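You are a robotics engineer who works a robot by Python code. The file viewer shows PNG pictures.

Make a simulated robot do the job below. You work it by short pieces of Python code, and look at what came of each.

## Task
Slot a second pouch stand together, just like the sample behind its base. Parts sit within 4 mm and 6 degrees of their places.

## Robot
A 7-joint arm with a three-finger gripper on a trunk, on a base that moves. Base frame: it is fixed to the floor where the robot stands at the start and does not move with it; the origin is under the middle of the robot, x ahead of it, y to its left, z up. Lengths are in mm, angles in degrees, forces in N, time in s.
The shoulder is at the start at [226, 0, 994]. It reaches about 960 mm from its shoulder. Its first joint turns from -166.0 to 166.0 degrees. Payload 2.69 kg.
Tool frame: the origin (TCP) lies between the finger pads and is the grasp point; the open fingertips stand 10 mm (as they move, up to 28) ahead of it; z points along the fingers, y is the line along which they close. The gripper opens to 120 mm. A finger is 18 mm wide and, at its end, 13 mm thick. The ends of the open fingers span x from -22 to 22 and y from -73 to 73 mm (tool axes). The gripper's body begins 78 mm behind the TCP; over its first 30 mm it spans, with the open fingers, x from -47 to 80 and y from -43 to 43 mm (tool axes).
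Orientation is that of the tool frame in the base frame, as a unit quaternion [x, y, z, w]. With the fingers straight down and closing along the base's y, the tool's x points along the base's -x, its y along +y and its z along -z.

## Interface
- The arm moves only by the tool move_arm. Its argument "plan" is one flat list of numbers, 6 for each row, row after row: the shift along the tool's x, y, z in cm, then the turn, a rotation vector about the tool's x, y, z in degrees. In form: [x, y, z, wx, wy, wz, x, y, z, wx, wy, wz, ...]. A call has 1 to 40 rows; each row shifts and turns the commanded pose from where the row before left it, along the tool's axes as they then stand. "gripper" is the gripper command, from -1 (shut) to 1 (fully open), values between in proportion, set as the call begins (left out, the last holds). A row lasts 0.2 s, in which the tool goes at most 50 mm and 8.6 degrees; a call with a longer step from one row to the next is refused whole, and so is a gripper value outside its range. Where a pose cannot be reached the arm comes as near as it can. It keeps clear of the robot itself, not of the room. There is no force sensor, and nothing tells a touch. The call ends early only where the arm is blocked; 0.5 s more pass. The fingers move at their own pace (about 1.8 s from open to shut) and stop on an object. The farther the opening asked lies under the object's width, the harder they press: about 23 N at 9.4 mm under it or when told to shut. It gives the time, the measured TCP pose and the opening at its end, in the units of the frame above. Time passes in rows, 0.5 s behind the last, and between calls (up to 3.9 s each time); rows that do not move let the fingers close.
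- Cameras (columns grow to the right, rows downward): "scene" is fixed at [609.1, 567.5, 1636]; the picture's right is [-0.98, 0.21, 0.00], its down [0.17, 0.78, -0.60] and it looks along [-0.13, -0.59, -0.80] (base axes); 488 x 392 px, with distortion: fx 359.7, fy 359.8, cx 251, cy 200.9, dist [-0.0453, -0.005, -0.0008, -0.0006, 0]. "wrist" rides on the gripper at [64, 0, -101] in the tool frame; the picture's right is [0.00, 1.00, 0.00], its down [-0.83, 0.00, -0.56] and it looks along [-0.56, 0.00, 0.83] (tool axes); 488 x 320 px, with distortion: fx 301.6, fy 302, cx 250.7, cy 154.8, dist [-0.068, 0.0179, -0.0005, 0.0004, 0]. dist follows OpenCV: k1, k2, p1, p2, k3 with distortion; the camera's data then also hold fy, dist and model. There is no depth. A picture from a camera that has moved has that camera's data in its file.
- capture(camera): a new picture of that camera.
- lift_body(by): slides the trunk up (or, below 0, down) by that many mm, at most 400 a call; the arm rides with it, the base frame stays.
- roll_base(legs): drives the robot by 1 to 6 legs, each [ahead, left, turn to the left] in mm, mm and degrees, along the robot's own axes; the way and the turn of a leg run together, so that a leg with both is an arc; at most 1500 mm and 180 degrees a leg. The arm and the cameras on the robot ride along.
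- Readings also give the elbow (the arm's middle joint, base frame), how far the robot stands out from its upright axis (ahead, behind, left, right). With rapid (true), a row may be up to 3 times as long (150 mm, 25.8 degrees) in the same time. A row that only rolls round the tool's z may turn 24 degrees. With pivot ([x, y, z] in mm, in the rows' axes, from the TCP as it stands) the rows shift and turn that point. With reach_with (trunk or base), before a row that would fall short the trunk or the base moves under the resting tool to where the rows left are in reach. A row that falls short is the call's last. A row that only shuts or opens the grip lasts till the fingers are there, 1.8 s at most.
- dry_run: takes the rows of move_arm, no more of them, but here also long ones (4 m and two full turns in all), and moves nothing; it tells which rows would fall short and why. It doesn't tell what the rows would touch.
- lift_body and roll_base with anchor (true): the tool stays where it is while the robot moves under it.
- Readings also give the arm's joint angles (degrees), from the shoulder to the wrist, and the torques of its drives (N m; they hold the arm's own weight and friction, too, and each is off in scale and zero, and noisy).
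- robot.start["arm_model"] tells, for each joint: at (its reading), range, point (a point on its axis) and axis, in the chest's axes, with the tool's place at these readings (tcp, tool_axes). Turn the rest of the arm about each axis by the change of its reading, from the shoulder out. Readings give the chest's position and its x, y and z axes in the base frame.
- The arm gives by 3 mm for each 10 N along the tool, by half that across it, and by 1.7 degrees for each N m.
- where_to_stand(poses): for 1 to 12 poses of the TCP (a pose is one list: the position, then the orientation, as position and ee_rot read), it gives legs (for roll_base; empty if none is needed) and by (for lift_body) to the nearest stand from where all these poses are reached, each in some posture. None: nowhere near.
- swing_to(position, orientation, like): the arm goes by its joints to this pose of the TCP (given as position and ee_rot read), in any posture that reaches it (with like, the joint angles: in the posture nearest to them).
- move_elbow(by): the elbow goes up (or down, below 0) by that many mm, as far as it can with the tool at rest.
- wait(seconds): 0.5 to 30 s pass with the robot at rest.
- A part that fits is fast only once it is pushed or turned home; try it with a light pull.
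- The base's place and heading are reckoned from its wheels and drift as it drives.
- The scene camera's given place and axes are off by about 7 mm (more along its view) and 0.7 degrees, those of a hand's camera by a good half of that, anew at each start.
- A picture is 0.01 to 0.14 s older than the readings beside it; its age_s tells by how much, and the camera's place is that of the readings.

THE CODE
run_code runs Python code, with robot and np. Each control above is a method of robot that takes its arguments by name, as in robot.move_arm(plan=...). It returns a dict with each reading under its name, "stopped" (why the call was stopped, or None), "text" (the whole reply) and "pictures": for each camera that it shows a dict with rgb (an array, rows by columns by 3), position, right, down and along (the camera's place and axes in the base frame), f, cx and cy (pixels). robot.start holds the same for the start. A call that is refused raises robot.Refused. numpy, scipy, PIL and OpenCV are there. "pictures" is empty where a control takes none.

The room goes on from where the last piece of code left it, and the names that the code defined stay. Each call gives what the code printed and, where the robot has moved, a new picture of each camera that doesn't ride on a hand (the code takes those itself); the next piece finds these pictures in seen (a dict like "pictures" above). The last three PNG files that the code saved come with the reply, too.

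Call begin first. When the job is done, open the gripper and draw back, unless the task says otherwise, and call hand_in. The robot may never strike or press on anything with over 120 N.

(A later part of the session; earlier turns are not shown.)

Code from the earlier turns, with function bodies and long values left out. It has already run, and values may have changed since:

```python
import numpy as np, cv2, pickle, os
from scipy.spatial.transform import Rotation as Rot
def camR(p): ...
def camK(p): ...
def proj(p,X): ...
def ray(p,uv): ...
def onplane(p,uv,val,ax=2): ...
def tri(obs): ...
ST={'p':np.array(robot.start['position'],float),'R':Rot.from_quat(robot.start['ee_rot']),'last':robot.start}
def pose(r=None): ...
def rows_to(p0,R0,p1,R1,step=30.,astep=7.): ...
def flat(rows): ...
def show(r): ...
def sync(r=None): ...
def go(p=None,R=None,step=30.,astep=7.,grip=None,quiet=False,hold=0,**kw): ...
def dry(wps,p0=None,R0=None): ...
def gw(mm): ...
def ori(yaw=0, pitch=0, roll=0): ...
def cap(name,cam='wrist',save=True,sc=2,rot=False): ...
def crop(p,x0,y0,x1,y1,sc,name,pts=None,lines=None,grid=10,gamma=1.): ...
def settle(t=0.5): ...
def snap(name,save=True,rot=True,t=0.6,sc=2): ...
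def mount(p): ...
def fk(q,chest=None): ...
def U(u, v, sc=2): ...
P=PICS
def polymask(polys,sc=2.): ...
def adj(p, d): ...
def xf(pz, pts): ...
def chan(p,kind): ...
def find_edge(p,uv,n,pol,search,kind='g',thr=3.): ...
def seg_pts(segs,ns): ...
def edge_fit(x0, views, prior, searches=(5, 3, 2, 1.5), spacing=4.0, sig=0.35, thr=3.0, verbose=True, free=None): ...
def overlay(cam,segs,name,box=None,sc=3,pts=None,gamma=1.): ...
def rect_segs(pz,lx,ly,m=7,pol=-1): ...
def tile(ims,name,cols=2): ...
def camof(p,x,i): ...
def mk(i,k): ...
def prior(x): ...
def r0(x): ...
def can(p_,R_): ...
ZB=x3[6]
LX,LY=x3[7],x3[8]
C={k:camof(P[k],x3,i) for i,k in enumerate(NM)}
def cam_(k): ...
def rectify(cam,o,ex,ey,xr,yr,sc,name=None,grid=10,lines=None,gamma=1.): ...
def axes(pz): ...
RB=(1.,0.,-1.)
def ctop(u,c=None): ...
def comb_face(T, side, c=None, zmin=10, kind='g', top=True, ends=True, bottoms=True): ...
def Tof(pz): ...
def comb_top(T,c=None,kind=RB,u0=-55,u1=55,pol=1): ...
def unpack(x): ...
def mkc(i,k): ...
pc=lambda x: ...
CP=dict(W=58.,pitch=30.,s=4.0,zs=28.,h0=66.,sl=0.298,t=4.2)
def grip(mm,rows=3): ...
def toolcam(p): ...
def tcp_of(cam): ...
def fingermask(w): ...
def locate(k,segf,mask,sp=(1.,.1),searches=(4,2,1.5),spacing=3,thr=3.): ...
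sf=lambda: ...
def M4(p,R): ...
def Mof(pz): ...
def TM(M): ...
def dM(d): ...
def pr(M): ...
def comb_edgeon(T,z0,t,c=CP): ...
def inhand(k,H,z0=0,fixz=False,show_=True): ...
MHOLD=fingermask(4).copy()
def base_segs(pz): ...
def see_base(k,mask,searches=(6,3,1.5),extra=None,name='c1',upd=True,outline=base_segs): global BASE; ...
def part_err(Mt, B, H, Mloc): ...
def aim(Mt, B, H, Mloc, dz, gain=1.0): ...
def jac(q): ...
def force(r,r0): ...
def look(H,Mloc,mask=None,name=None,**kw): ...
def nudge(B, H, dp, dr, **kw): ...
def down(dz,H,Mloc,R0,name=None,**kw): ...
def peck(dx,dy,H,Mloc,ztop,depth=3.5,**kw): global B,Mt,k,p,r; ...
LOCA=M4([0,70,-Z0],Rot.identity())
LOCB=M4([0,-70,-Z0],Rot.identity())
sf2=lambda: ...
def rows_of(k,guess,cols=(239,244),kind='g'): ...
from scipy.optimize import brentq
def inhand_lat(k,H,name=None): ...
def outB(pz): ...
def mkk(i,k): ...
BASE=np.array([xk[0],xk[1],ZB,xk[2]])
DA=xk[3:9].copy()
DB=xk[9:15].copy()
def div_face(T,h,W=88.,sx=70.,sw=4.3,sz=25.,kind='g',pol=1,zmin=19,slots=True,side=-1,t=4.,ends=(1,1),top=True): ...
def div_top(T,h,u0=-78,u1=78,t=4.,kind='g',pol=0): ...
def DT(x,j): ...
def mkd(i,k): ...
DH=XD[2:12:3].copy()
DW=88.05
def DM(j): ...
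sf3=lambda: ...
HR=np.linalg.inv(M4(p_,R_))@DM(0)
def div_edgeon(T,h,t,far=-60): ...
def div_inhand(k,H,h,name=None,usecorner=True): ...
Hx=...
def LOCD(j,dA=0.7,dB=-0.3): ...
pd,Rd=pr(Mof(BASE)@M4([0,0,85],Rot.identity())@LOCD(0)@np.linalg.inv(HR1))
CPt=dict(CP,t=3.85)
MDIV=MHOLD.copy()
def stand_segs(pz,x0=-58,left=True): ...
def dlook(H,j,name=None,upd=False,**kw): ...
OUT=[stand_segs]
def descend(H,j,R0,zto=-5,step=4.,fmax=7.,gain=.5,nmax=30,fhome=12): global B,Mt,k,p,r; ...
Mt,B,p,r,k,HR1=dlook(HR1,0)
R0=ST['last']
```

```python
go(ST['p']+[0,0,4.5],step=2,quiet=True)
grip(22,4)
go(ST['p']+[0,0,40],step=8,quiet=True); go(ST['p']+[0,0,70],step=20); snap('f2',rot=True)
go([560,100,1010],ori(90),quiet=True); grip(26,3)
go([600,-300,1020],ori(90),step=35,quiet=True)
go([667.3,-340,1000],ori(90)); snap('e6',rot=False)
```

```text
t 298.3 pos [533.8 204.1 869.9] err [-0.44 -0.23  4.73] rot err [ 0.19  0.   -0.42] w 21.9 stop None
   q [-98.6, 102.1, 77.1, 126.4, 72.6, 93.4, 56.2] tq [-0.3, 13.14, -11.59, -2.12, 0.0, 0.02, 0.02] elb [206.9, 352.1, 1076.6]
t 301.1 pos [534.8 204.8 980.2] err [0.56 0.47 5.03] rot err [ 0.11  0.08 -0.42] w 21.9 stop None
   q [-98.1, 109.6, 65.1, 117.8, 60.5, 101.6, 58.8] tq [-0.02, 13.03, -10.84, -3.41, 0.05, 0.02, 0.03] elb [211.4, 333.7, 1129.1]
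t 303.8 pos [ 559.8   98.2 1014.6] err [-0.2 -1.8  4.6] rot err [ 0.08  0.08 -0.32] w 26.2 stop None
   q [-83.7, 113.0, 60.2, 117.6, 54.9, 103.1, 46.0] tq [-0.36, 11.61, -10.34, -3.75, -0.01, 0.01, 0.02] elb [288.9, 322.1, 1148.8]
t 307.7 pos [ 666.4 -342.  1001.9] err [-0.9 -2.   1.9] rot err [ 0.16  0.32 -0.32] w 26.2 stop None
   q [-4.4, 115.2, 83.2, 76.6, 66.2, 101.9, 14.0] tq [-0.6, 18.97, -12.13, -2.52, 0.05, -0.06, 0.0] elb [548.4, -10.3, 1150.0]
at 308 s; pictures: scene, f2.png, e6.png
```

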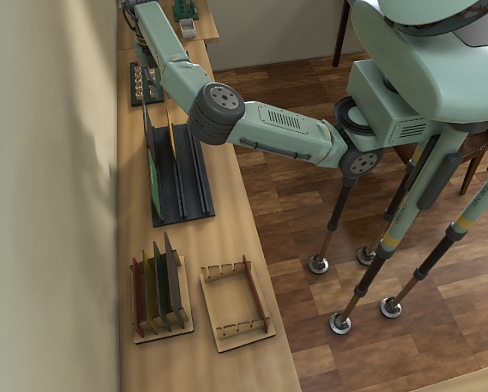

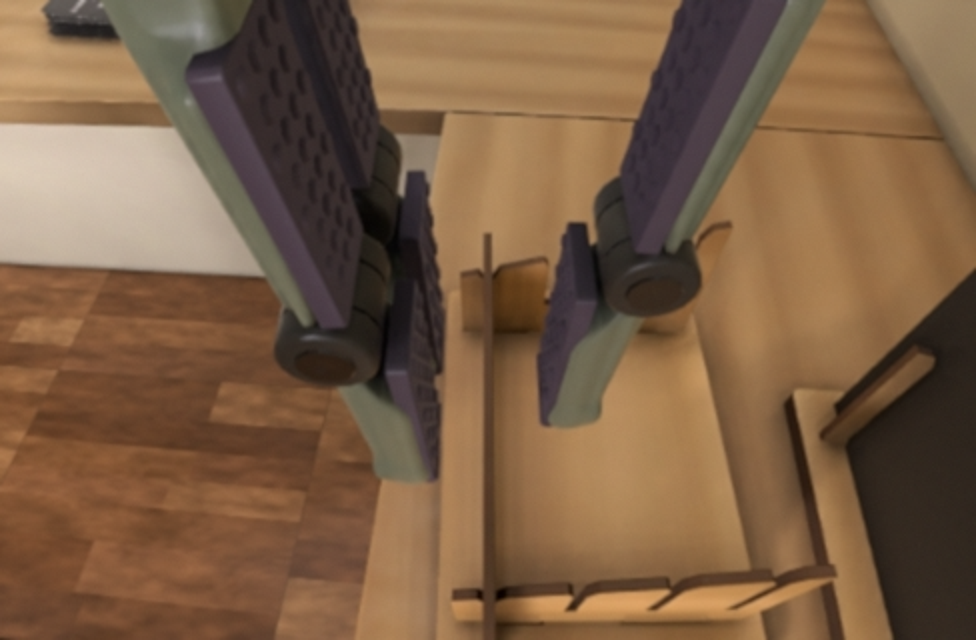

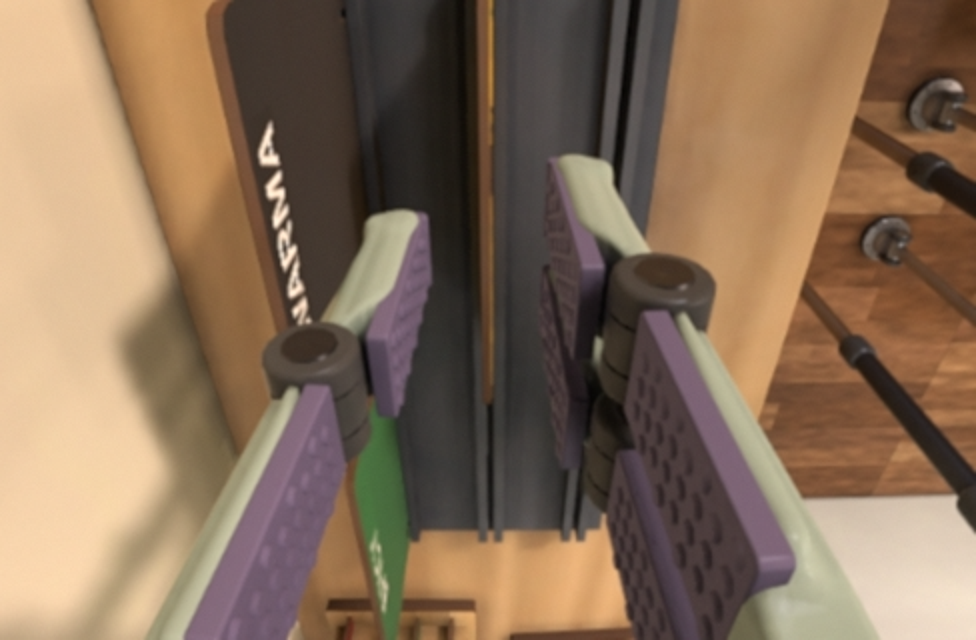

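```python
def dark_segs():
    T=TM(DM(3)); h=DH[3]
    return [(T((88.1,-2,h-10)),T((88.1,-2,25)),0,'g'),(T((88.1,2,h-10)),T((88.1,2,25)),0,'g')][1:]+[(T((-78,2,h)),T((78,2,h)),0,'g')]
sfY=lambda: dark_segs()+div_top(TM(DM(1)),DH[1],kind=RB,t=3.9)[:1]
p_,R_,e=locate('e6',sfY,fingermask(26))
off=p_-ST['p']
go([666.7-off[0],-345.4-off[1],930],step=15,quiet=True)
go([666.7-off[0],-345.4-off[1],891-off[2]],step=8); snap('e7',rot=False)
overlay(cam_('e7'),sfY(),'c1',box=(0,0,320,240),sc=4)
```

```text
fit n/rms [(80, 0.14)]
e6 corr [-0.02  0.61 -0.92 -0.    0.    0.02] TCP [ 664.97 -340.26 1002.69] vs cmd [-2.33 -0.26  2.69] [ 0.01  0.13 -0.27]
t 311.1 pos [ 665.8 -345.8  891.2] err [-3.23 -0.66  2.89] rot err [-0.08  0.24 -0.32] w 26.2 stop None
   q [-6.3, 107.7, 89.0, 85.8, 72.3, 92.3, 10.2] tq [-0.54, 18.59, -13.06, -2.12, 0.01, -0.06, 0.07] elb [571.3, 3.3, 1102.1]
at 312 s; pictures: scene, e7.png, c1.png
```

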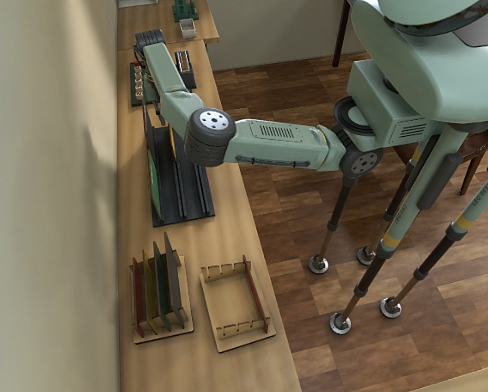

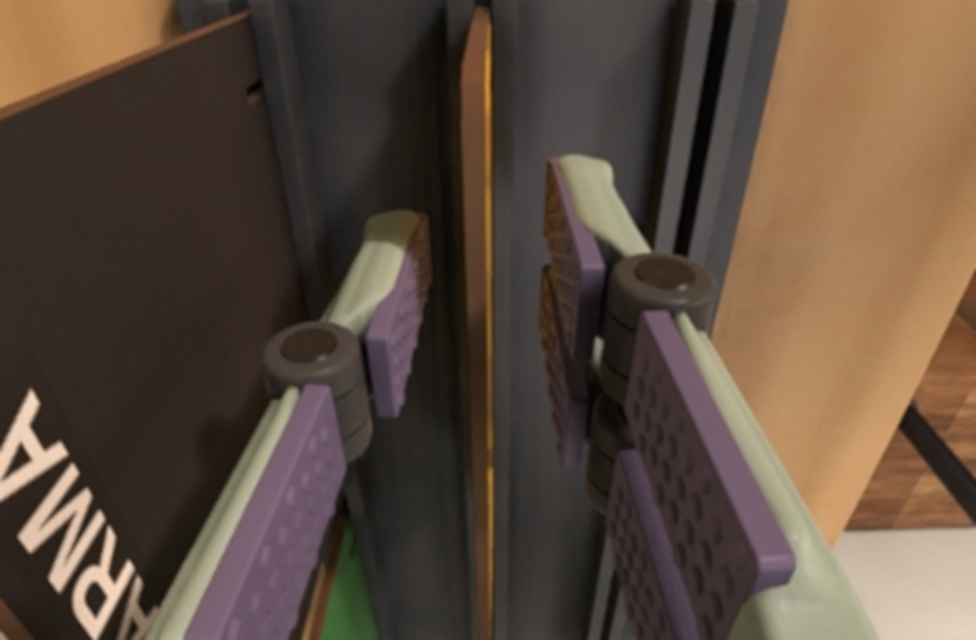

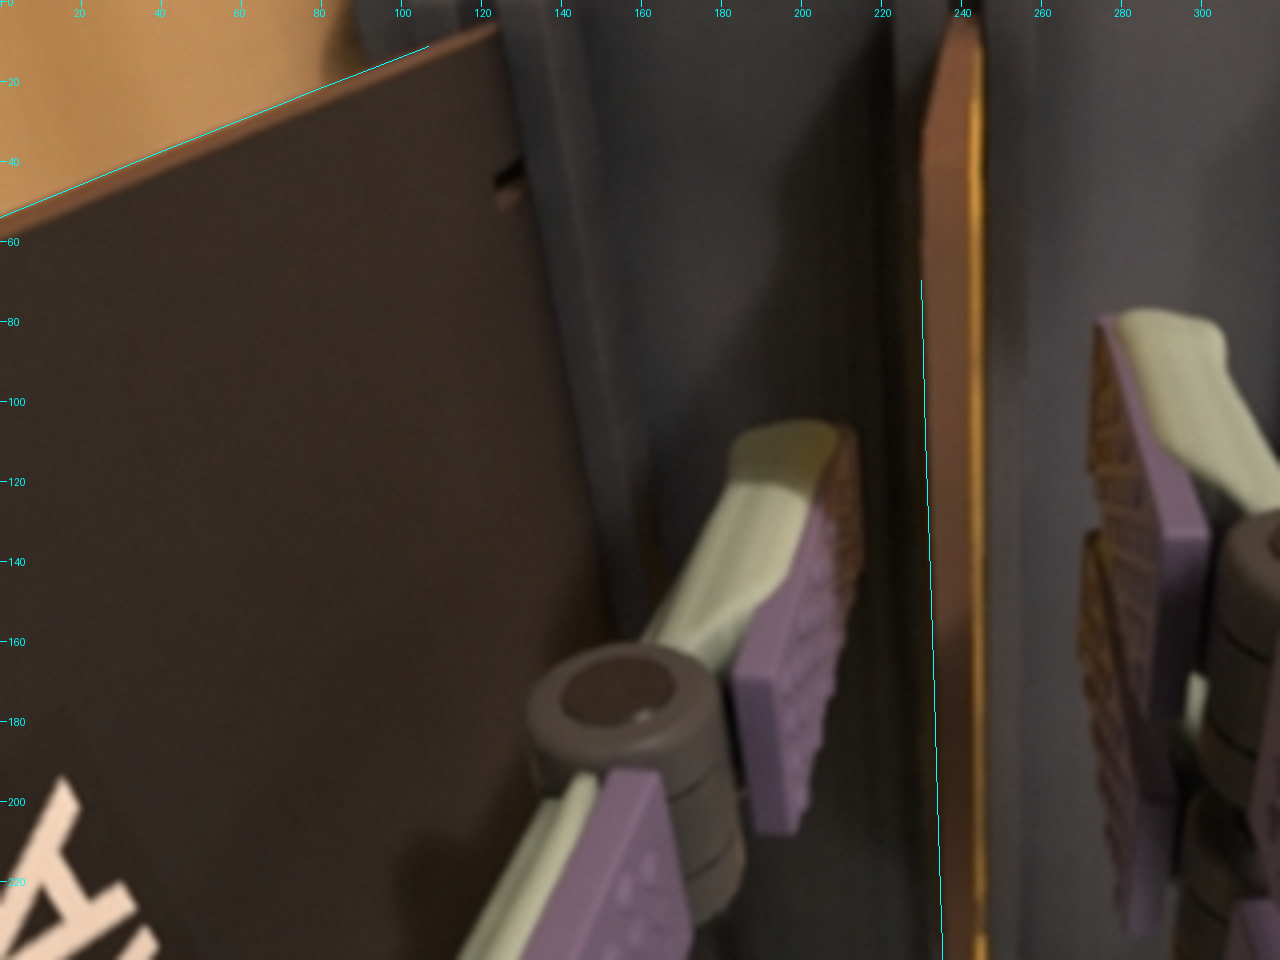

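```python
go(ST['p']+[0.9,0,0],quiet=True)
grip(8,3); grip(0,5); snap('e8',save=False)
p_,R_,e=locate('e8',lambda:[(a,b,1 if 0 else 0,kd) for a,b,_,kd in dark_segs()],MHOLD,sp=(.6,.06),searches=(2,1.5))
HY=np.linalg.inv(M4(p_,R_))@DM(1); HY[1,3]=-0.2; print(HY)
go(ST['p']+[0,0,25],step=5,quiet=True)
go(ST['p']+[0,0,125],step=20); snap('e9',save=False)
go([590,-250,1040],ori(90),step=25,quiet=True)
go([560,100,1030],ori(94),step=30,quiet=True); snap('e10',save=False)
for kk in ('e8','e9','e10'): Hx=div_inhand(kk,HY,DH[1])
tile([crop(P[k],215,0,275,120,6,None,gamma=.8) for k in ('e7','e8','e9','e10')],'c1',4)
```

```text
t 313.4 pos [ 666.7 -343.7  892.4] err [-3.23  1.44  4.09] rot err [-0.08  0.24 -0.32] w 8.1 stop None
   q [-6.2, 107.7, 89.0, 85.6, 72.3, 92.3, 10.4] tq [-0.27, 18.93, -13.07, -2.04, 0.01, -0.01, 0.03] elb [573.2, 1.5, 1103.6]
t 315.0 pos [ 666.7 -343.7  892.3] err [-3.23  1.44  3.99] rot err [-0.08  0.24 -0.16] w 3.8 stop None
   q [-6.2, 107.7, 89.0, 85.6, 72.3, 92.3, 10.4] tq [-0.31, 18.91, -13.12, -2.15, 0.03, -0.01, 0.05] elb [573.2, 1.5, 1103.6]
fit n/rms [(0, 0)]
e8 corr [0. 0. 0. 0. 0. 0.] TCP [ 665.5  -345.13  893.51] vs cmd [-4.43  0.01  5.2 ] [ 0.03  0.2  -0.18]
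[[  1.    -0.    -0.   -42.96]
 [ -0.    -1.     0.    -0.2 ]
 [ -0.    -0.    -1.    86.02]
 [  0.     0.     0.     1.  ]]
t 318.7 pos [ 665.5 -347.6 1043.2] err [-4.43 -2.46  4.89] rot err [-0.16  0.32 -0.32] w 3.8 stop None
   q [-1.6, 118.1, 82.1, 70.4, 65.1, 105.8, 16.0] tq [-0.46, 18.77, -10.96, -2.39, 0.07, -0.01, 0.02] elb [542.5, -27.2, 1167.5]
   in hand [-0.19 -0.03 -0.02  3.73] sd [0.14 0.1  0.04 0.06] slots y -0.2 0.18 rms 0.26 
   in hand [ 0.17  0.08 -0.17  3.77] sd [0.14 0.1  0.04 0.07] slots y -0.37 -0.37 rms 0.38 
   in hand [ 0.29  0.19 -0.21  3.73] sd [0.11 0.08 0.04 0.05] slots y -0.45 -0.53 rms 0.14
at 324 s; pictures: scene, c1.png
```

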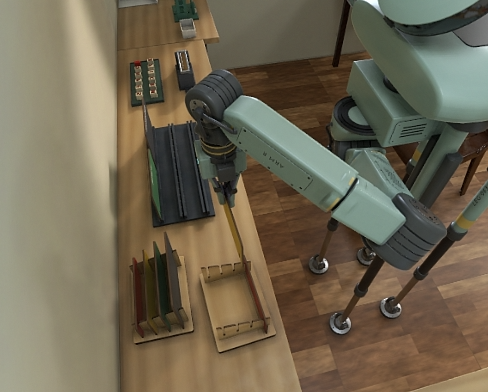

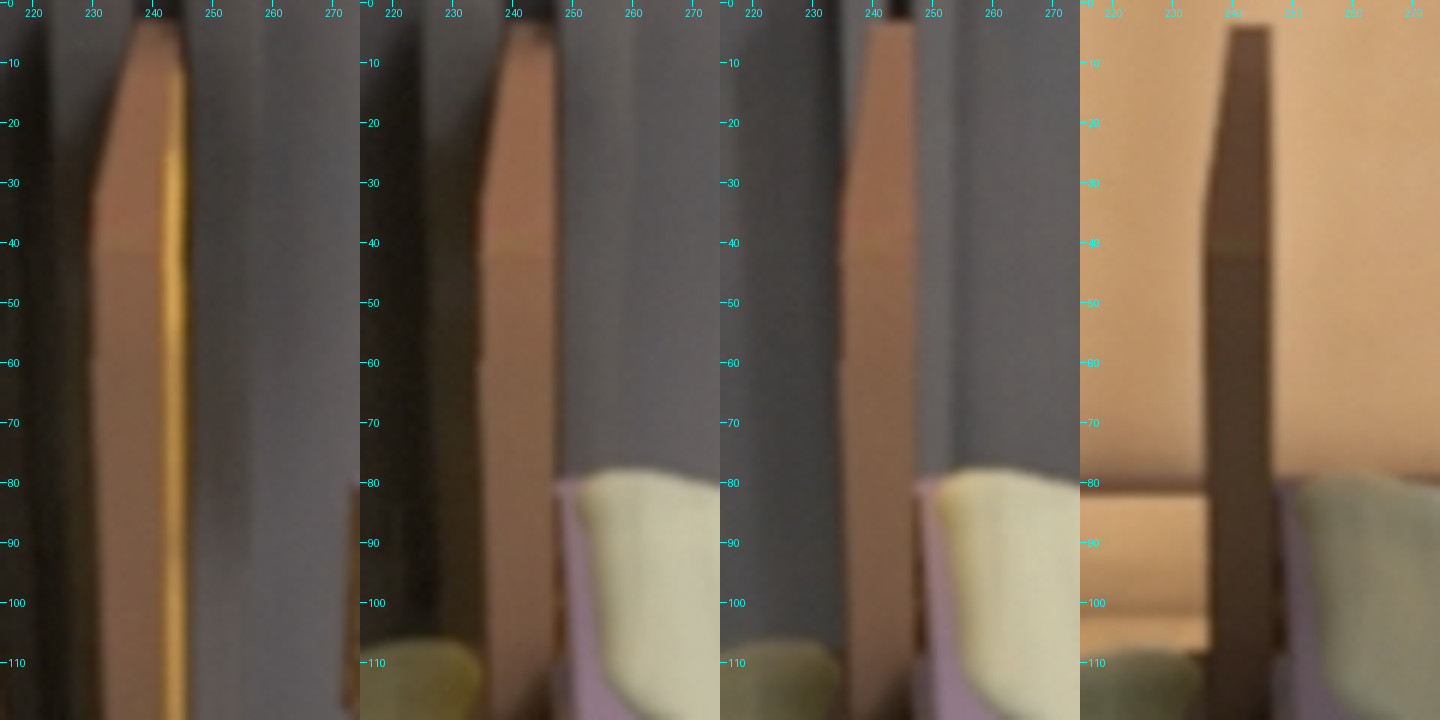

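```python
p_,R_,e=locate('e8',dark_segs,MHOLD,sp=(.7,.06),searches=(5,3,1.5))
HY=np.linalg.inv(M4(p_,R_))@DM(1); HY[1,3]=-0.2; print(HY[:3,3])
HY=div_inhand('e10',HY,DH[1],usecorner=False)
tc=toolcam(P['e10'])
for kk in ('e8','e9','e10'):
    v=rows_of(kk,[3.6],(241,244))[0]; print(kk,v,brentq(lambda d:proj(tc,TM(HY)((DW+d,0,0)))[0,1]-v,-9,9))
HY=HY@dM([brentq(lambda d:proj(tc,TM(HY)((DW+d,0,0)))[0,1]-(v-.2),-9,9),0,0,0,0,0]); print(HY[:3,3])
DA[0]=0.4; DB[0]=0.0
def LOCD(j,dA=0.3,dB=-0.2): return M4([-45+30*j+(dA+dB)/2,0,0],Rot.from_euler('z',-90-np.degrees((dA-dB)/140),degrees=True))
pd,Rd=pr(Mof(BASE)@M4([0,0,95],Rot.identity())@LOCD(1)@np.linalg.inv(HY)); print(pd)
go([pd[0],pd[1],1025],Rd,step=20,quiet=True); go(pd,Rd,step=15)
OUT[0]=lambda pz: stand_segs(pz,x0=-40,left=False)+[(TM(Mof(pz))((-LX/2,-55,0)),TM(Mof(pz))((-LX/2,-88,0)),-1)]
Mt,B,p,r,k,HY=dlook(HY,1,name='c1',upd=True,usecorner=False)
```

```text
fit n/rms [(24, 0.09)]
e8 corr [-0.32 -0.84 -0.56  0.01 -0.01  0.01] TCP [ 665.84 -346.16  893.49] vs cmd [ 105.84 -446.16 -136.51] [ 0.01  0.2  -4.18]
[-44.   -0.2  86. ]
   in hand [ 0.35  0.22 -0.2   3.85] sd [0.1  0.07 0.03 0.05] slots y -0.54 -0.56 rms 0.07 corner row 3.76 (model 4.15) dx 0.20
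e8 3.289303683015492 0.44029296410774305
e9 3.102279267789562 0.5358793864939215
e10 3.76244074334447 0.1982480545840494
[-43.7   -0.55  86.  ]
[566.01 206.41 992.52]
t 326.7 pos [566.  206.5 995.7] err [-0.01  0.09  3.18] rot err [ 0.08 -0.01 -0.36] w 3.8 stop None
   q [-91.7, 109.0, 65.1, 111.2, 62.3, 105.1, 58.9] tq [-0.64, 13.52, -12.11, -3.02, -0.02, -0.01, 0.02] elb [250.0, 340.9, 1125.3]
fit n/rms [(108, 0.24)]
v64 base [576.62 250.57 811.52   4.25] shift [-1.03 -0.57 -0.12] cam [-0.    0.15 -0.22  0.01  0.01  0.  ] edges [28  0  3  5  3  3  6  6  2  2  0  0  0  0 10 13  0 10 13  4]
   part vs place: shift [ 2.33  1.26 99.88] turn [ 0.07  0.07 -0.27]
   in hand [-0.   -0.    0.    3.91] sd [0.1  0.07 0.04 0.05] slots y -0.53 -0.56 rms 0.22 corner row 3.60 (model 3.56) dx -0.02
   part vs place: shift [ 2.32  1.26 99.88] turn [ 0.07  0.07 -0.27]
   slot mouths: near [-13.2  -68.74  99.8 ] far [-12.05  71.26  99.97]
at 327 s; pictures: scene, c1.png
```

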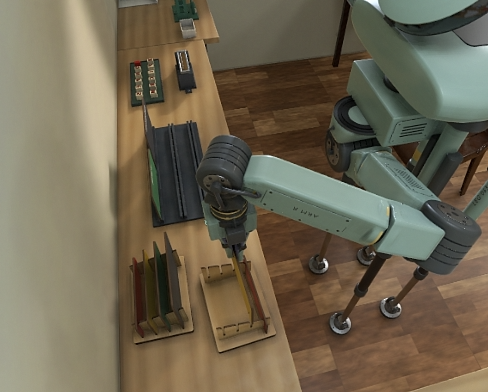

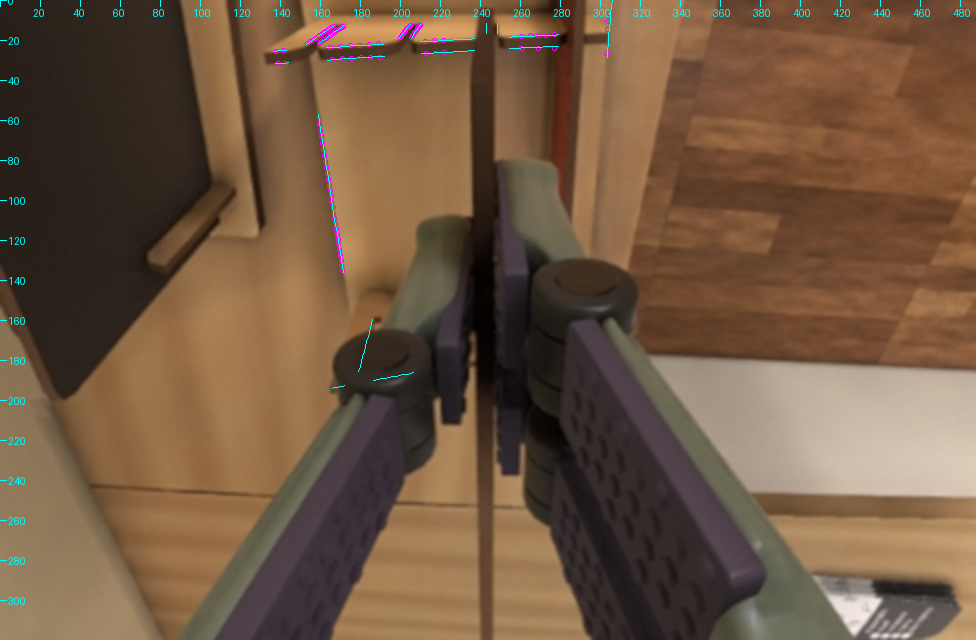

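```python
nudge(B,HY,[-p[0],-p[1],70-p[2]],-r*.6,step=8,quiet=True)
Mt,B,p,r,k,HY=dlook(HY,1,upd=True,usecorner=False)
nudge(B,HY,[-p[0]*.7,-p[1]*.7,64-p[2]],-r*.4,step=3,quiet=True)
Mt,B,p,r,k,HY=dlook(HY,1)
R0=ST['last']
descend(HY,1,R0,step=5,gain=.35)
overlay(C[k],OUT[0](B),'c1',sc=2)
```

```text
fit n/rms [(117, 0.15)]
v65 base [576.61 249.88 811.52   4.28] shift [-0.01 -0.69  0.03] cam [ 0.    0.08 -0.12  0.01  0.01  0.01] edges [28  0  5  5  5  5  6  6  2  2  0  0  0  0 10 13  0 10 13  7]
   part vs place: shift [-0.82 -1.75 70.98] turn [ 0.03  0.04 -0.23]
   in hand [ 0.11  0.08 -0.02  3.91] sd [0.1  0.07 0.03 0.05] slots y -0.61 -0.69 rms 0.14 corner row 3.63 (model 3.56) dx -0.04
   part vs place: shift [-0.72 -1.76 70.98] turn [ 0.03 -0.04 -0.25]
   slot mouths: near [-16.22 -71.75  70.95] far [-15.11  68.24  71.01]
fit n/rms [(113, 0.21)]
v66 base [576.07 250.76 811.52   4.34] shift [-0.54  0.88  0.06] cam [ 0.    0.27 -0.41  0.01  0.01  0.01] edges [28  0  4  5  4  4  6  6  2  2  0  0  0  0 10 13  0 10 13  6]
   part vs place: shift [-0.04  0.66 63.2 ] turn [-0.03 -0.05  0.16]
   slot mouths: near [-15.04 -69.34  63.24] far [-14.95  70.66  63.16]
v67 shift [-0.13  0.61 58.96] turn [ 0.01 -0.09  0.24] | seen [-0.09  0.6 ] [ 0.01 -0.12  0.23] F [0.01 0.02 0.11] base [576.78 251.54   4.22] cmd z 950.7
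v68 shift [-1.02  0.74 54.31] turn [-0.07  0.01  0.16] | seen [-1.02  0.75] [-0.07  0.02  0.16] F [-0.01 -0.05  0.17] base [575.44 249.13   4.31] cmd z 945.7
v69 shift [-0.52 -0.71 48.2 ] turn [ 0.06 -0.07  0.23] | seen [-0.54 -0.67] [ 0.06 -0.05  0.23] F [-0.01 -0.04  0.13] base [576.28 249.36   4.23] cmd z 940.7
v70 shift [ 0.31  0.65 42.99] turn [-0.03 -0.12  0.15] | seen [0.32 0.69] [-0.03 -0.12  0.15] F [0.09 0.07 0.22] base [576.3  250.36   4.28] cmd z 935.7
v71 shift [ 0.71 -0.08 37.76] turn [-0.09 -0.1  -0.37] | seen [ 0.7  -0.07] [-0.09 -0.08 -0.36] F [ 0.   -0.04 -0.04] base [575.46 250.27   4.5 ] cmd z 930.7
v72 shift [-0.31 -1.56 33.02] turn [-0.09 -0.14 -0.25] | seen [-0.08 -1.57] [-0.1  -0.39 -0.21] F [ 0.51 -0.06  0.08] base [576.77 251.58   4.29] cmd z 925.7
v73 shift [ 0.07 -0.22 27.99] turn [-0.06 -0.07 -0.3 ] | seen [ 0.28 -0.26] [-0.07 -0.29 -0.27] F [-0.05  0.02 -0.4 ] base [575.5  249.91   4.26] cmd z 920.7
v74 shift [ 0.69  0.01 22.12] turn [-0.11  0.03 -0.26] | seen [ 0.37 -0.02] [-0.11  0.3  -0.15] F [-0.27  0.05  0.14] base [575.72 249.15   4.25] cmd z 915.7
v75 shift [ 0.45  6.69 17.21] turn [ 0.   -0.05 -0.32] | seen [0.08 6.62] [ 0.    0.29 -0.21] F [-0.18  0.02  0.33] base [575.65 244.82   4.38] cmd z 910.6
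v76 shift [ 0.46  4.11 12.37] turn [-0.14 -0.09 -0.44] | seen [0.07 4.05] [-0.14  0.28 -0.33] F [-0.11  0.05  0.05] base [577.11 245.75   4.44] cmd z 905.6
v77 shift [0.57 6.   7.7 ] turn [-0.05 -0.12 -0.6 ] | seen [0.08 5.9 ] [-0.05  0.33 -0.47] F [-0.04  0.2  -0.01] base [576.89 244.42   4.69] cmd z 900.6
v78 shift [0.26 5.45 3.79] turn [ 0.02 -0.02 -0.21] | seen [-0.19  5.33] [ 0.02  0.38 -0.08] F [ 0.11  0.13 -0.11] base [576.39 243.77   4.25] cmd z 895.6
v79 shift [0.24 7.08 1.01] turn [-0.06 -0.12 -0.22] | seen [-0.06  6.97] [-0.06  0.12 -0.18] F [ 0.12  0.06 -0.15] base [577.67 243.02   4.21] cmd z 893.6
v80 shift [ 0.47  7.44 -0.8 ] turn [ 0.05 -0.11 -0.56] | seen [0.04 7.34] [ 0.05  0.24 -0.5 ] F [-0.02  0.12 -0.05] base [577.29 242.79   4.53] cmd z 891.6
v81 shift [ 0.21  7.13 -1.05] turn [ 0.03 -0.2  -0.22] | seen [-0.3   7.07] [ 0.03  0.22 -0.15] F [-0.07  0.19  3.65] base [576.86 243.1    4.32] cmd z 889.6
v82 shift [ 0.29  7.06 -1.05] turn [ 0.03 -0.29 -0.2 ] | seen [-0.3   7.01] [ 0.03  0.21 -0.11] F [ 0.02  0.21 11.94] base [576.75 243.18   4.3 ] cmd z 887.6
v83 shift [ 0.26  7.02 -0.97] turn [-0.01 -0.39 -0.18] | seen [-0.41  6.97] [-0.01  0.16 -0.08] F [-0.27  0.09 15.02] base [577.79 243.28   4.18] cmd z 885.6
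home?
at 354 s; pictures: scene, c1.png
```

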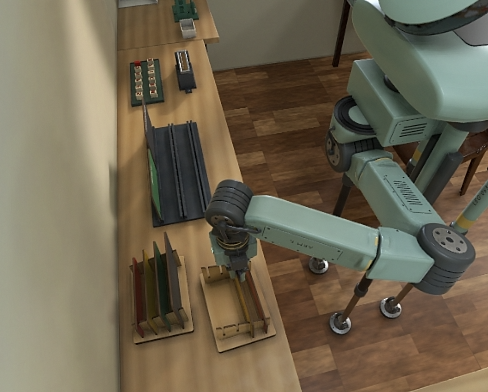

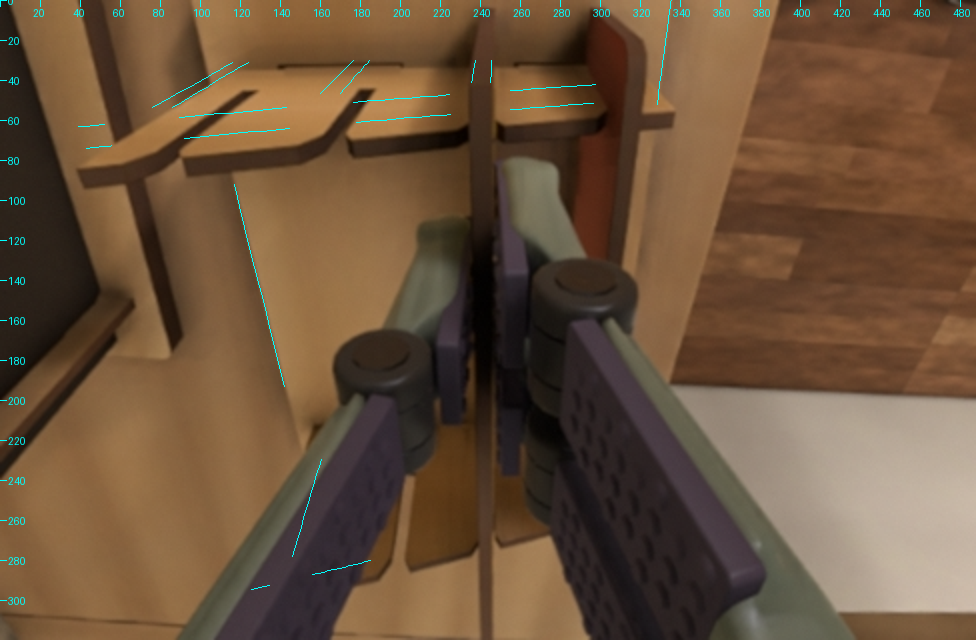

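```python
BASE=np.array([576.2,250.2,ZB,4.3])
Mt,B=see_base(k,MDIV,searches=(7,4,2,1.5),name='c1',outline=OUT[0]); p,r=part_err(Mt,B,HY,LOCD(1))
go(ST['p']+[0,0,4.5],step=2,quiet=True)
grip(20,4)
go(ST['p']+[0,0,40],step=8,quiet=True); go(ST['p']+[0,-30,70],step=20); snap('f3',rot=True)
go([600,20,1030],ori(90),quiet=True); grip(26,3)
go([731,-153,1030],ori(90),step=30); snap('e11',rot=False)
```

```text
fit n/rms [(121, 0.31)]
v83 base [576.95 250.49 811.52   4.1 ] shift [ 0.75  0.29 -0.2 ] cam [ 0.   -0.27  0.4   0.03  0.06  0.04] edges [28  0  4  6  6  6  6  6  2  2  0  0  0  0 10 13  0 10 13  9]
   part vs place: shift [ 0.33 -0.35 -0.69] turn [-0.04 -0.32 -0.09]
t 356.6 pos [564.7 205.6 895.1] err [ 0.1  -0.63  4.96] rot err [ 0.08 -0.07 -0.17] w 19.9 stop None
   q [-93.3, 101.6, 74.6, 120.2, 72.0, 97.4, 56.0] tq [-0.28, 13.87, -12.18, -2.08, -0.01, 0.02, 0.03] elb [239.4, 354.8, 1079.0]
t 359.3 pos [ 563.4  174.4 1005.7] err [-1.2  -1.83  5.56] rot err [ 0.08 -0.23 -0.17] w 19.9 stop None
   q [-89.8, 110.3, 63.1, 113.4, 59.7, 104.9, 53.2] tq [-0.1, 13.55, -11.54, -3.06, -0.07, 0.04, 0.0] elb [255.2, 333.5, 1132.5]
t 362.5 pos [ 599.    17.6 1034.3] err [-1.  -2.4  4.3] rot err [ 0.08  0.08 -0.49] w 26.0 stop None
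   q [-69.0, 118.1, 63.1, 111.3, 53.4, 101.7, 37.5] tq [-0.28, 11.86, -10.57, -3.96, -0.01, 0.01, 0.04] elb [364.7, 277.3, 1178.0]
t 364.7 pos [ 727.1 -154.9 1034.4] err [-3.9 -1.9  4.4] rot err [ 0.08  0.24 -0.49] w 26.0 stop None
   q [-28.6, 117.3, 78.2, 80.7, 64.0, 104.9, 32.1] tq [-0.57, 16.77, -11.98, -2.58, 0.05, -0.06, 0.06] elb [518.7, 119.2, 1164.3]
at 365 s; pictures: scene, c1.png, f3.png, e11.png
```

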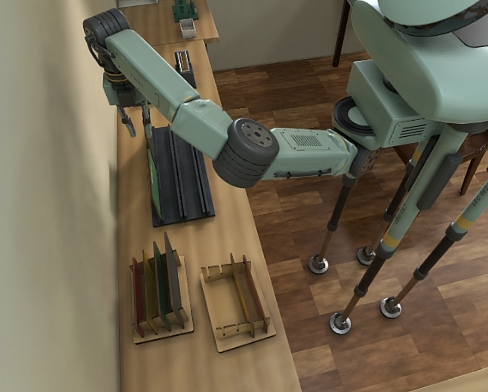

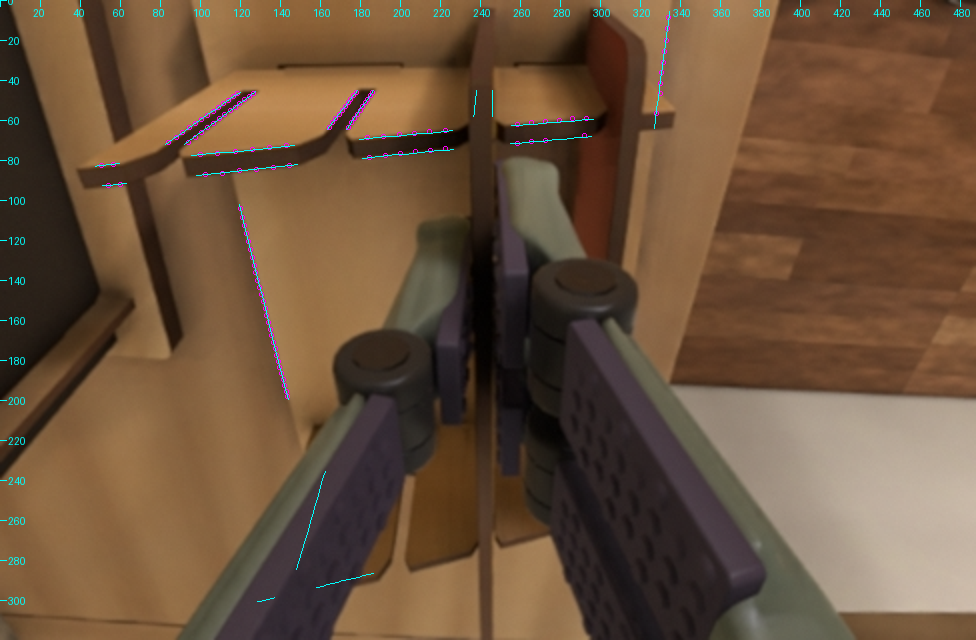

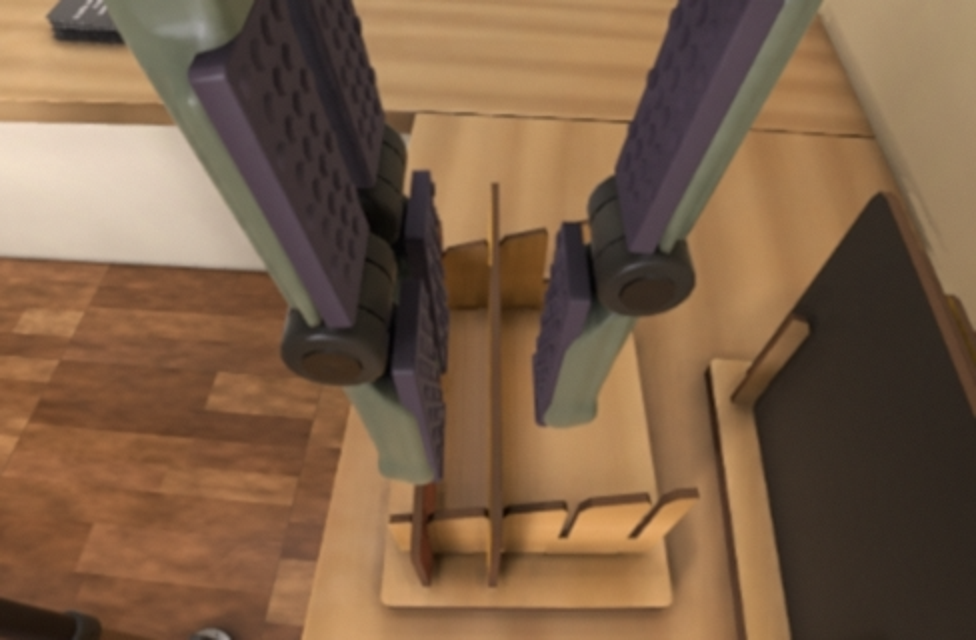

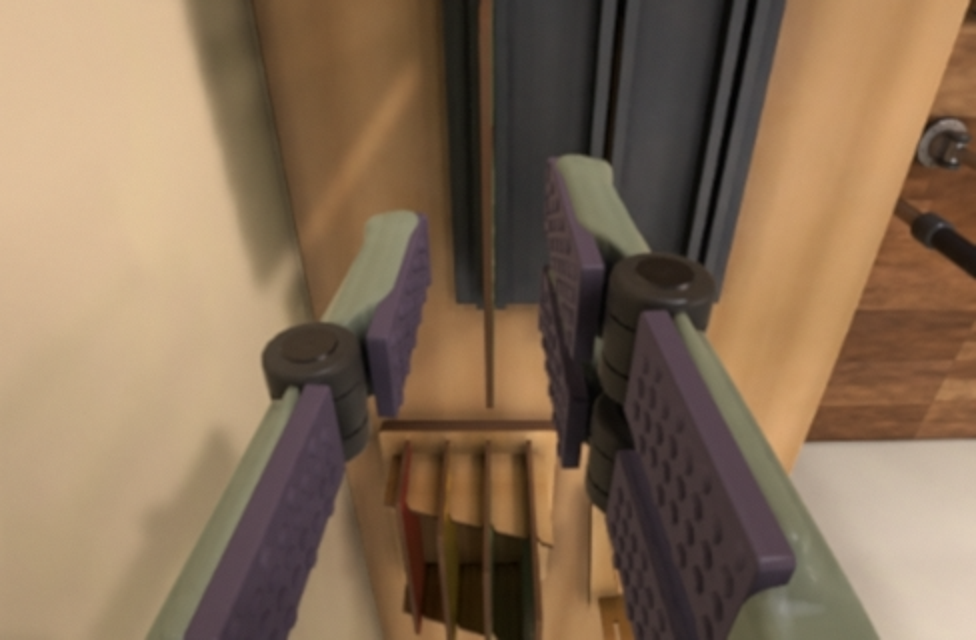

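```python
def lateral(k,j,w=26):
    # where the board's top edge lies between the open pads (tool y, at the TCP) and its yaw
    tc=toolcam(P[k]); H=np.linalg.inv(M4(*tcp_of(cam_(k))))@DM(j)
    f=lambda x:(tc,div_top(TM(H@dM([0,x[0],0,0,0,x[1]])),DH[j],t=3.9,kind=RB,pol=1)[:1])
    x,sd,data,rs=edge_fit([0,0],[(P[k],f,None)],lambda x:x/[3,1],searches=(5,3,1.5),spacing=3,thr=2,verbose=False)
    Hn=H@dM([0,x[0],0,0,0,x[1]]); q=TM(Hn)((45,0,DH[j])); print(k,'top edge in tool frame',q,'fit',x,'n',len(rs[0]),'TCP',tcp_of(cam_(k))[0])
    return q,Hn
q,Hn=lateral('e11',2); off=tcp_of(cam_('e11'))[0]-ST['p']
go([ST['p'][0]-q[1],-154.3-off[1],960-off[2]],ori(90.3),step=15,quiet=True); snap('e12',save=False)
q,Hn=lateral('e12',2); off=tcp_of(cam_('e12'))[0]-ST['p']
go([ST['p'][0]-q[1],-154.3-off[1],916-off[2]],step=8); snap('e13',rot=False)
q,Hn=lateral('e13',2)
```

```text
e11 top edge in tool frame [ -2.86  -1.37 116.  ] fit [0.24 0.07] n 35 TCP [ 728.76 -154.04 1033.04]
e12 top edge in tool frame [-3.08  2.64 44.5 ] fit [-1.    0.03] n 28 TCP [ 731.59 -154.44  961.53]
t 368.9 pos [ 727.5 -154.8  915. ] err [-2.23 -1.68  3.56] rot err [-0.    0.16 -0.3 ] w 26.0 stop None
   q [-31.4, 109.0, 84.6, 92.3, 70.7, 94.5, 27.4] tq [-0.4, 17.43, -13.02, -2.25, -0.01, -0.03, 0.02] elb [537.7, 147.0, 1111.2]
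e13 top edge in tool frame [-4.73 -0.54 -1.9 ] fit [-1.67  0.25] n 21 TCP [ 727.86 -155.99  915.13]
at 370 s; pictures: scene, e13.png
```

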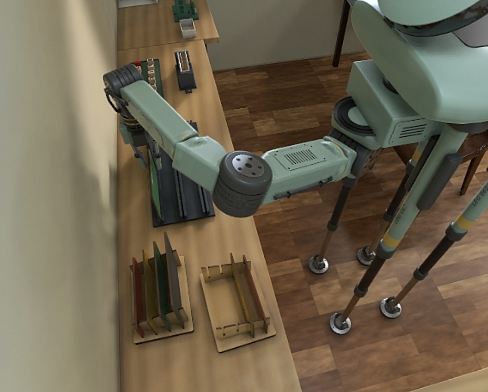

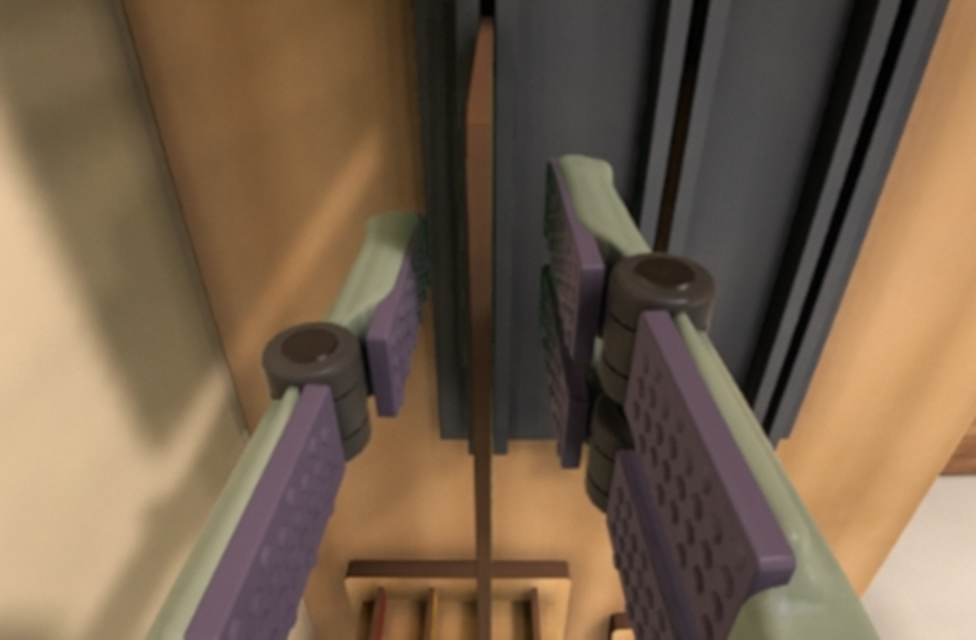

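```python
grip(8,3); grip(0,5); snap('e14',save=False)
HG=np.linalg.inv(M4(*tcp_of(cam_('e14'))))@DM(2); HG[1,3]=-0.3; print(HG[:3,3])
go(ST['p']+[0,0,25],step=5,quiet=True)
go(ST['p']+[0,0,100],step=20); snap('e15',save=False)
go([590,-154,1040],ori(90),step=25,quiet=True)
go([590,100,1040],ori(94),step=30,quiet=True); snap('e16',save=False)
for kk in ('e14','e15','e16'): Hx=div_inhand(kk,HG,DH[2])
HG=Hx; print(HG[:3,3])
tile([crop(P[k],215,0,275,120,6,None,gamma=.8) for k in ('e13','e14','e15','e16')],'c2',4)
def dlook(H,j,name=None,upd=False,**kw):
    global BASE
    Mt,B,p,r,k=look(H,LOCD(j),mask=MDIV,name=name,outline=OUT[0],searches=(6.5,4,2.5,1.5),upd=False)
    BASE=BASE+(B-BASE)*.3
    if upd:
        H=div_inhand(k,H,DH[j],**kw); p,r=part_err(Mt,B,H,LOCD(j))
    E=TM(np.linalg.inv(Mof(B))@Mt@H); print('   slot mouths: near',E((70,0,0)),'far',E((-70,0,0)))
    return Mt,B,p,r,k,H
BASE=np.array([576.3,250.2,ZB,4.3])
pd,Rd=pr(Mof(BASE)@M4([0,0,100],Rot.identity())@LOCD(2)@np.linalg.inv(HG)); print(pd)
go([pd[0],pd[1],1040],Rd,step=20,quiet=True); go(pd-[0,0,4],Rd,step=15)
def outG(pz):
    TB=TM(Mof(pz)@LOCB@dM(DB)); T=TM(Mof(pz)); cf=comb_face(TB,-1)
    return [(T((LX/2,-25,0)),T((LX/2,55,0)),-1),(T((-58,-LY/2,0)),T((58,-LY/2,0)),-1),(T((-LX/2,-72,0)),T((-LX/2,-88,0)),-1)]+comb_top(TB,CPt,u0=-8,kind='g',pol=-1)+[cf[11],cf[12]]
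OUT[0]=outG
Mt,B,p,r,k,HG=dlook(HG,2,name='c1',upd=True)
```

```text
t 370.7 pos [ 727.4 -155.   915.3] err [-2.33 -1.88  3.86] rot err [-0.    0.16 -0.3 ] w 8.0 stop None
   q [-31.4, 109.0, 84.6, 92.3, 70.7, 94.5, 27.4] tq [-0.32, 17.41, -13.02, -2.28, 0.01, 0.01, 0.03] elb [537.7, 147.0, 1111.2]
t 372.3 pos [ 727.4 -155.   915.3] err [-2.33 -1.88  3.86] rot err [-0.    0.16 -0.3 ] w 4.0 stop None
   q [-31.4, 109.0, 84.6, 92.3, 70.7, 94.5, 27.5] tq [-0.4, 17.5, -13.05, -2.28, -0.01, -0.01, 0.0] elb [537.7, 147.0, 1111.2]
[-49.67  -0.3  107.55]
t 375.7 pos [ 729.3 -155.5 1039.8] err [-0.43 -2.38  3.36] rot err [-0.16  0.16 -0.3 ] w 4.0 stop None
   q [-28.1, 117.6, 77.9, 79.6, 64.0, 105.5, 32.0] tq [-0.62, 18.01, -11.83, -2.67, 0.0, -0.03, -0.02] elb [519.0, 116.0, 1164.8]
   in hand [0.38 0.42 0.2  3.91] sd [0.12 0.07 0.04 0.05] slots y -0.88 -0.49 rms 0.3 corner row 7.92 (model 9.61) dx 0.98
   in hand [0.27 0.44 0.29 3.93] sd [0.12 0.07 0.04 0.06] slots y -0.88 -0.27 rms 0.32 corner row 7.72 (model 9.61) dx 1.10
   in hand [0.48 0.5  0.22 3.88] sd [0.09 0.05 0.03 0.05] slots y -1.0 -0.56 rms 0.07 corner row 8.00 (model 9.61) dx 0.94
[-48.73  -0.78 107.55]
[ 594.91  202.65 1019.04]
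t 383.4 pos [ 596.9  201.9 1019.3] err [ 1.99 -0.75  4.26] rot err [ 0.15 -0.23 -0.27] w 4.0 stop None
   q [-85.2, 108.9, 64.1, 104.6, 63.8, 108.9, 58.2] tq [-0.1, 14.49, -11.8, -2.69, 0.0, -0.01, 0.0] elb [286.4, 333.3, 1124.7]
fit n/rms [(62, 0.19)]
v84 base [575.24 250.74 811.52   4.24] shift [-1.06  0.54 -0.06] cam [-0.    0.1  -0.15  0.01  0.01  0.01] edges [16  0  3  4  4  3  3  1  2 13 13]
   part vs place: shift [  1.89  -1.31 100.62] turn [-0.02 -0.31 -0.16]
   in hand [-0.05 -0.02 -0.01  3.87] sd [0.1  0.05 0.03 0.05] slots y -0.94 -0.52 rms 0.15 corner row 7.97 (model 8.00) dx 0.02
   part vs place: shift [  1.84  -1.33 100.62] turn [-0.02 -0.29 -0.17]
   slot mouths: near [ 16.43 -71.32 100.64] far [ 17.34  68.67 100.6 ]
at 384 s; pictures: scene, c2.png, c1.png
```

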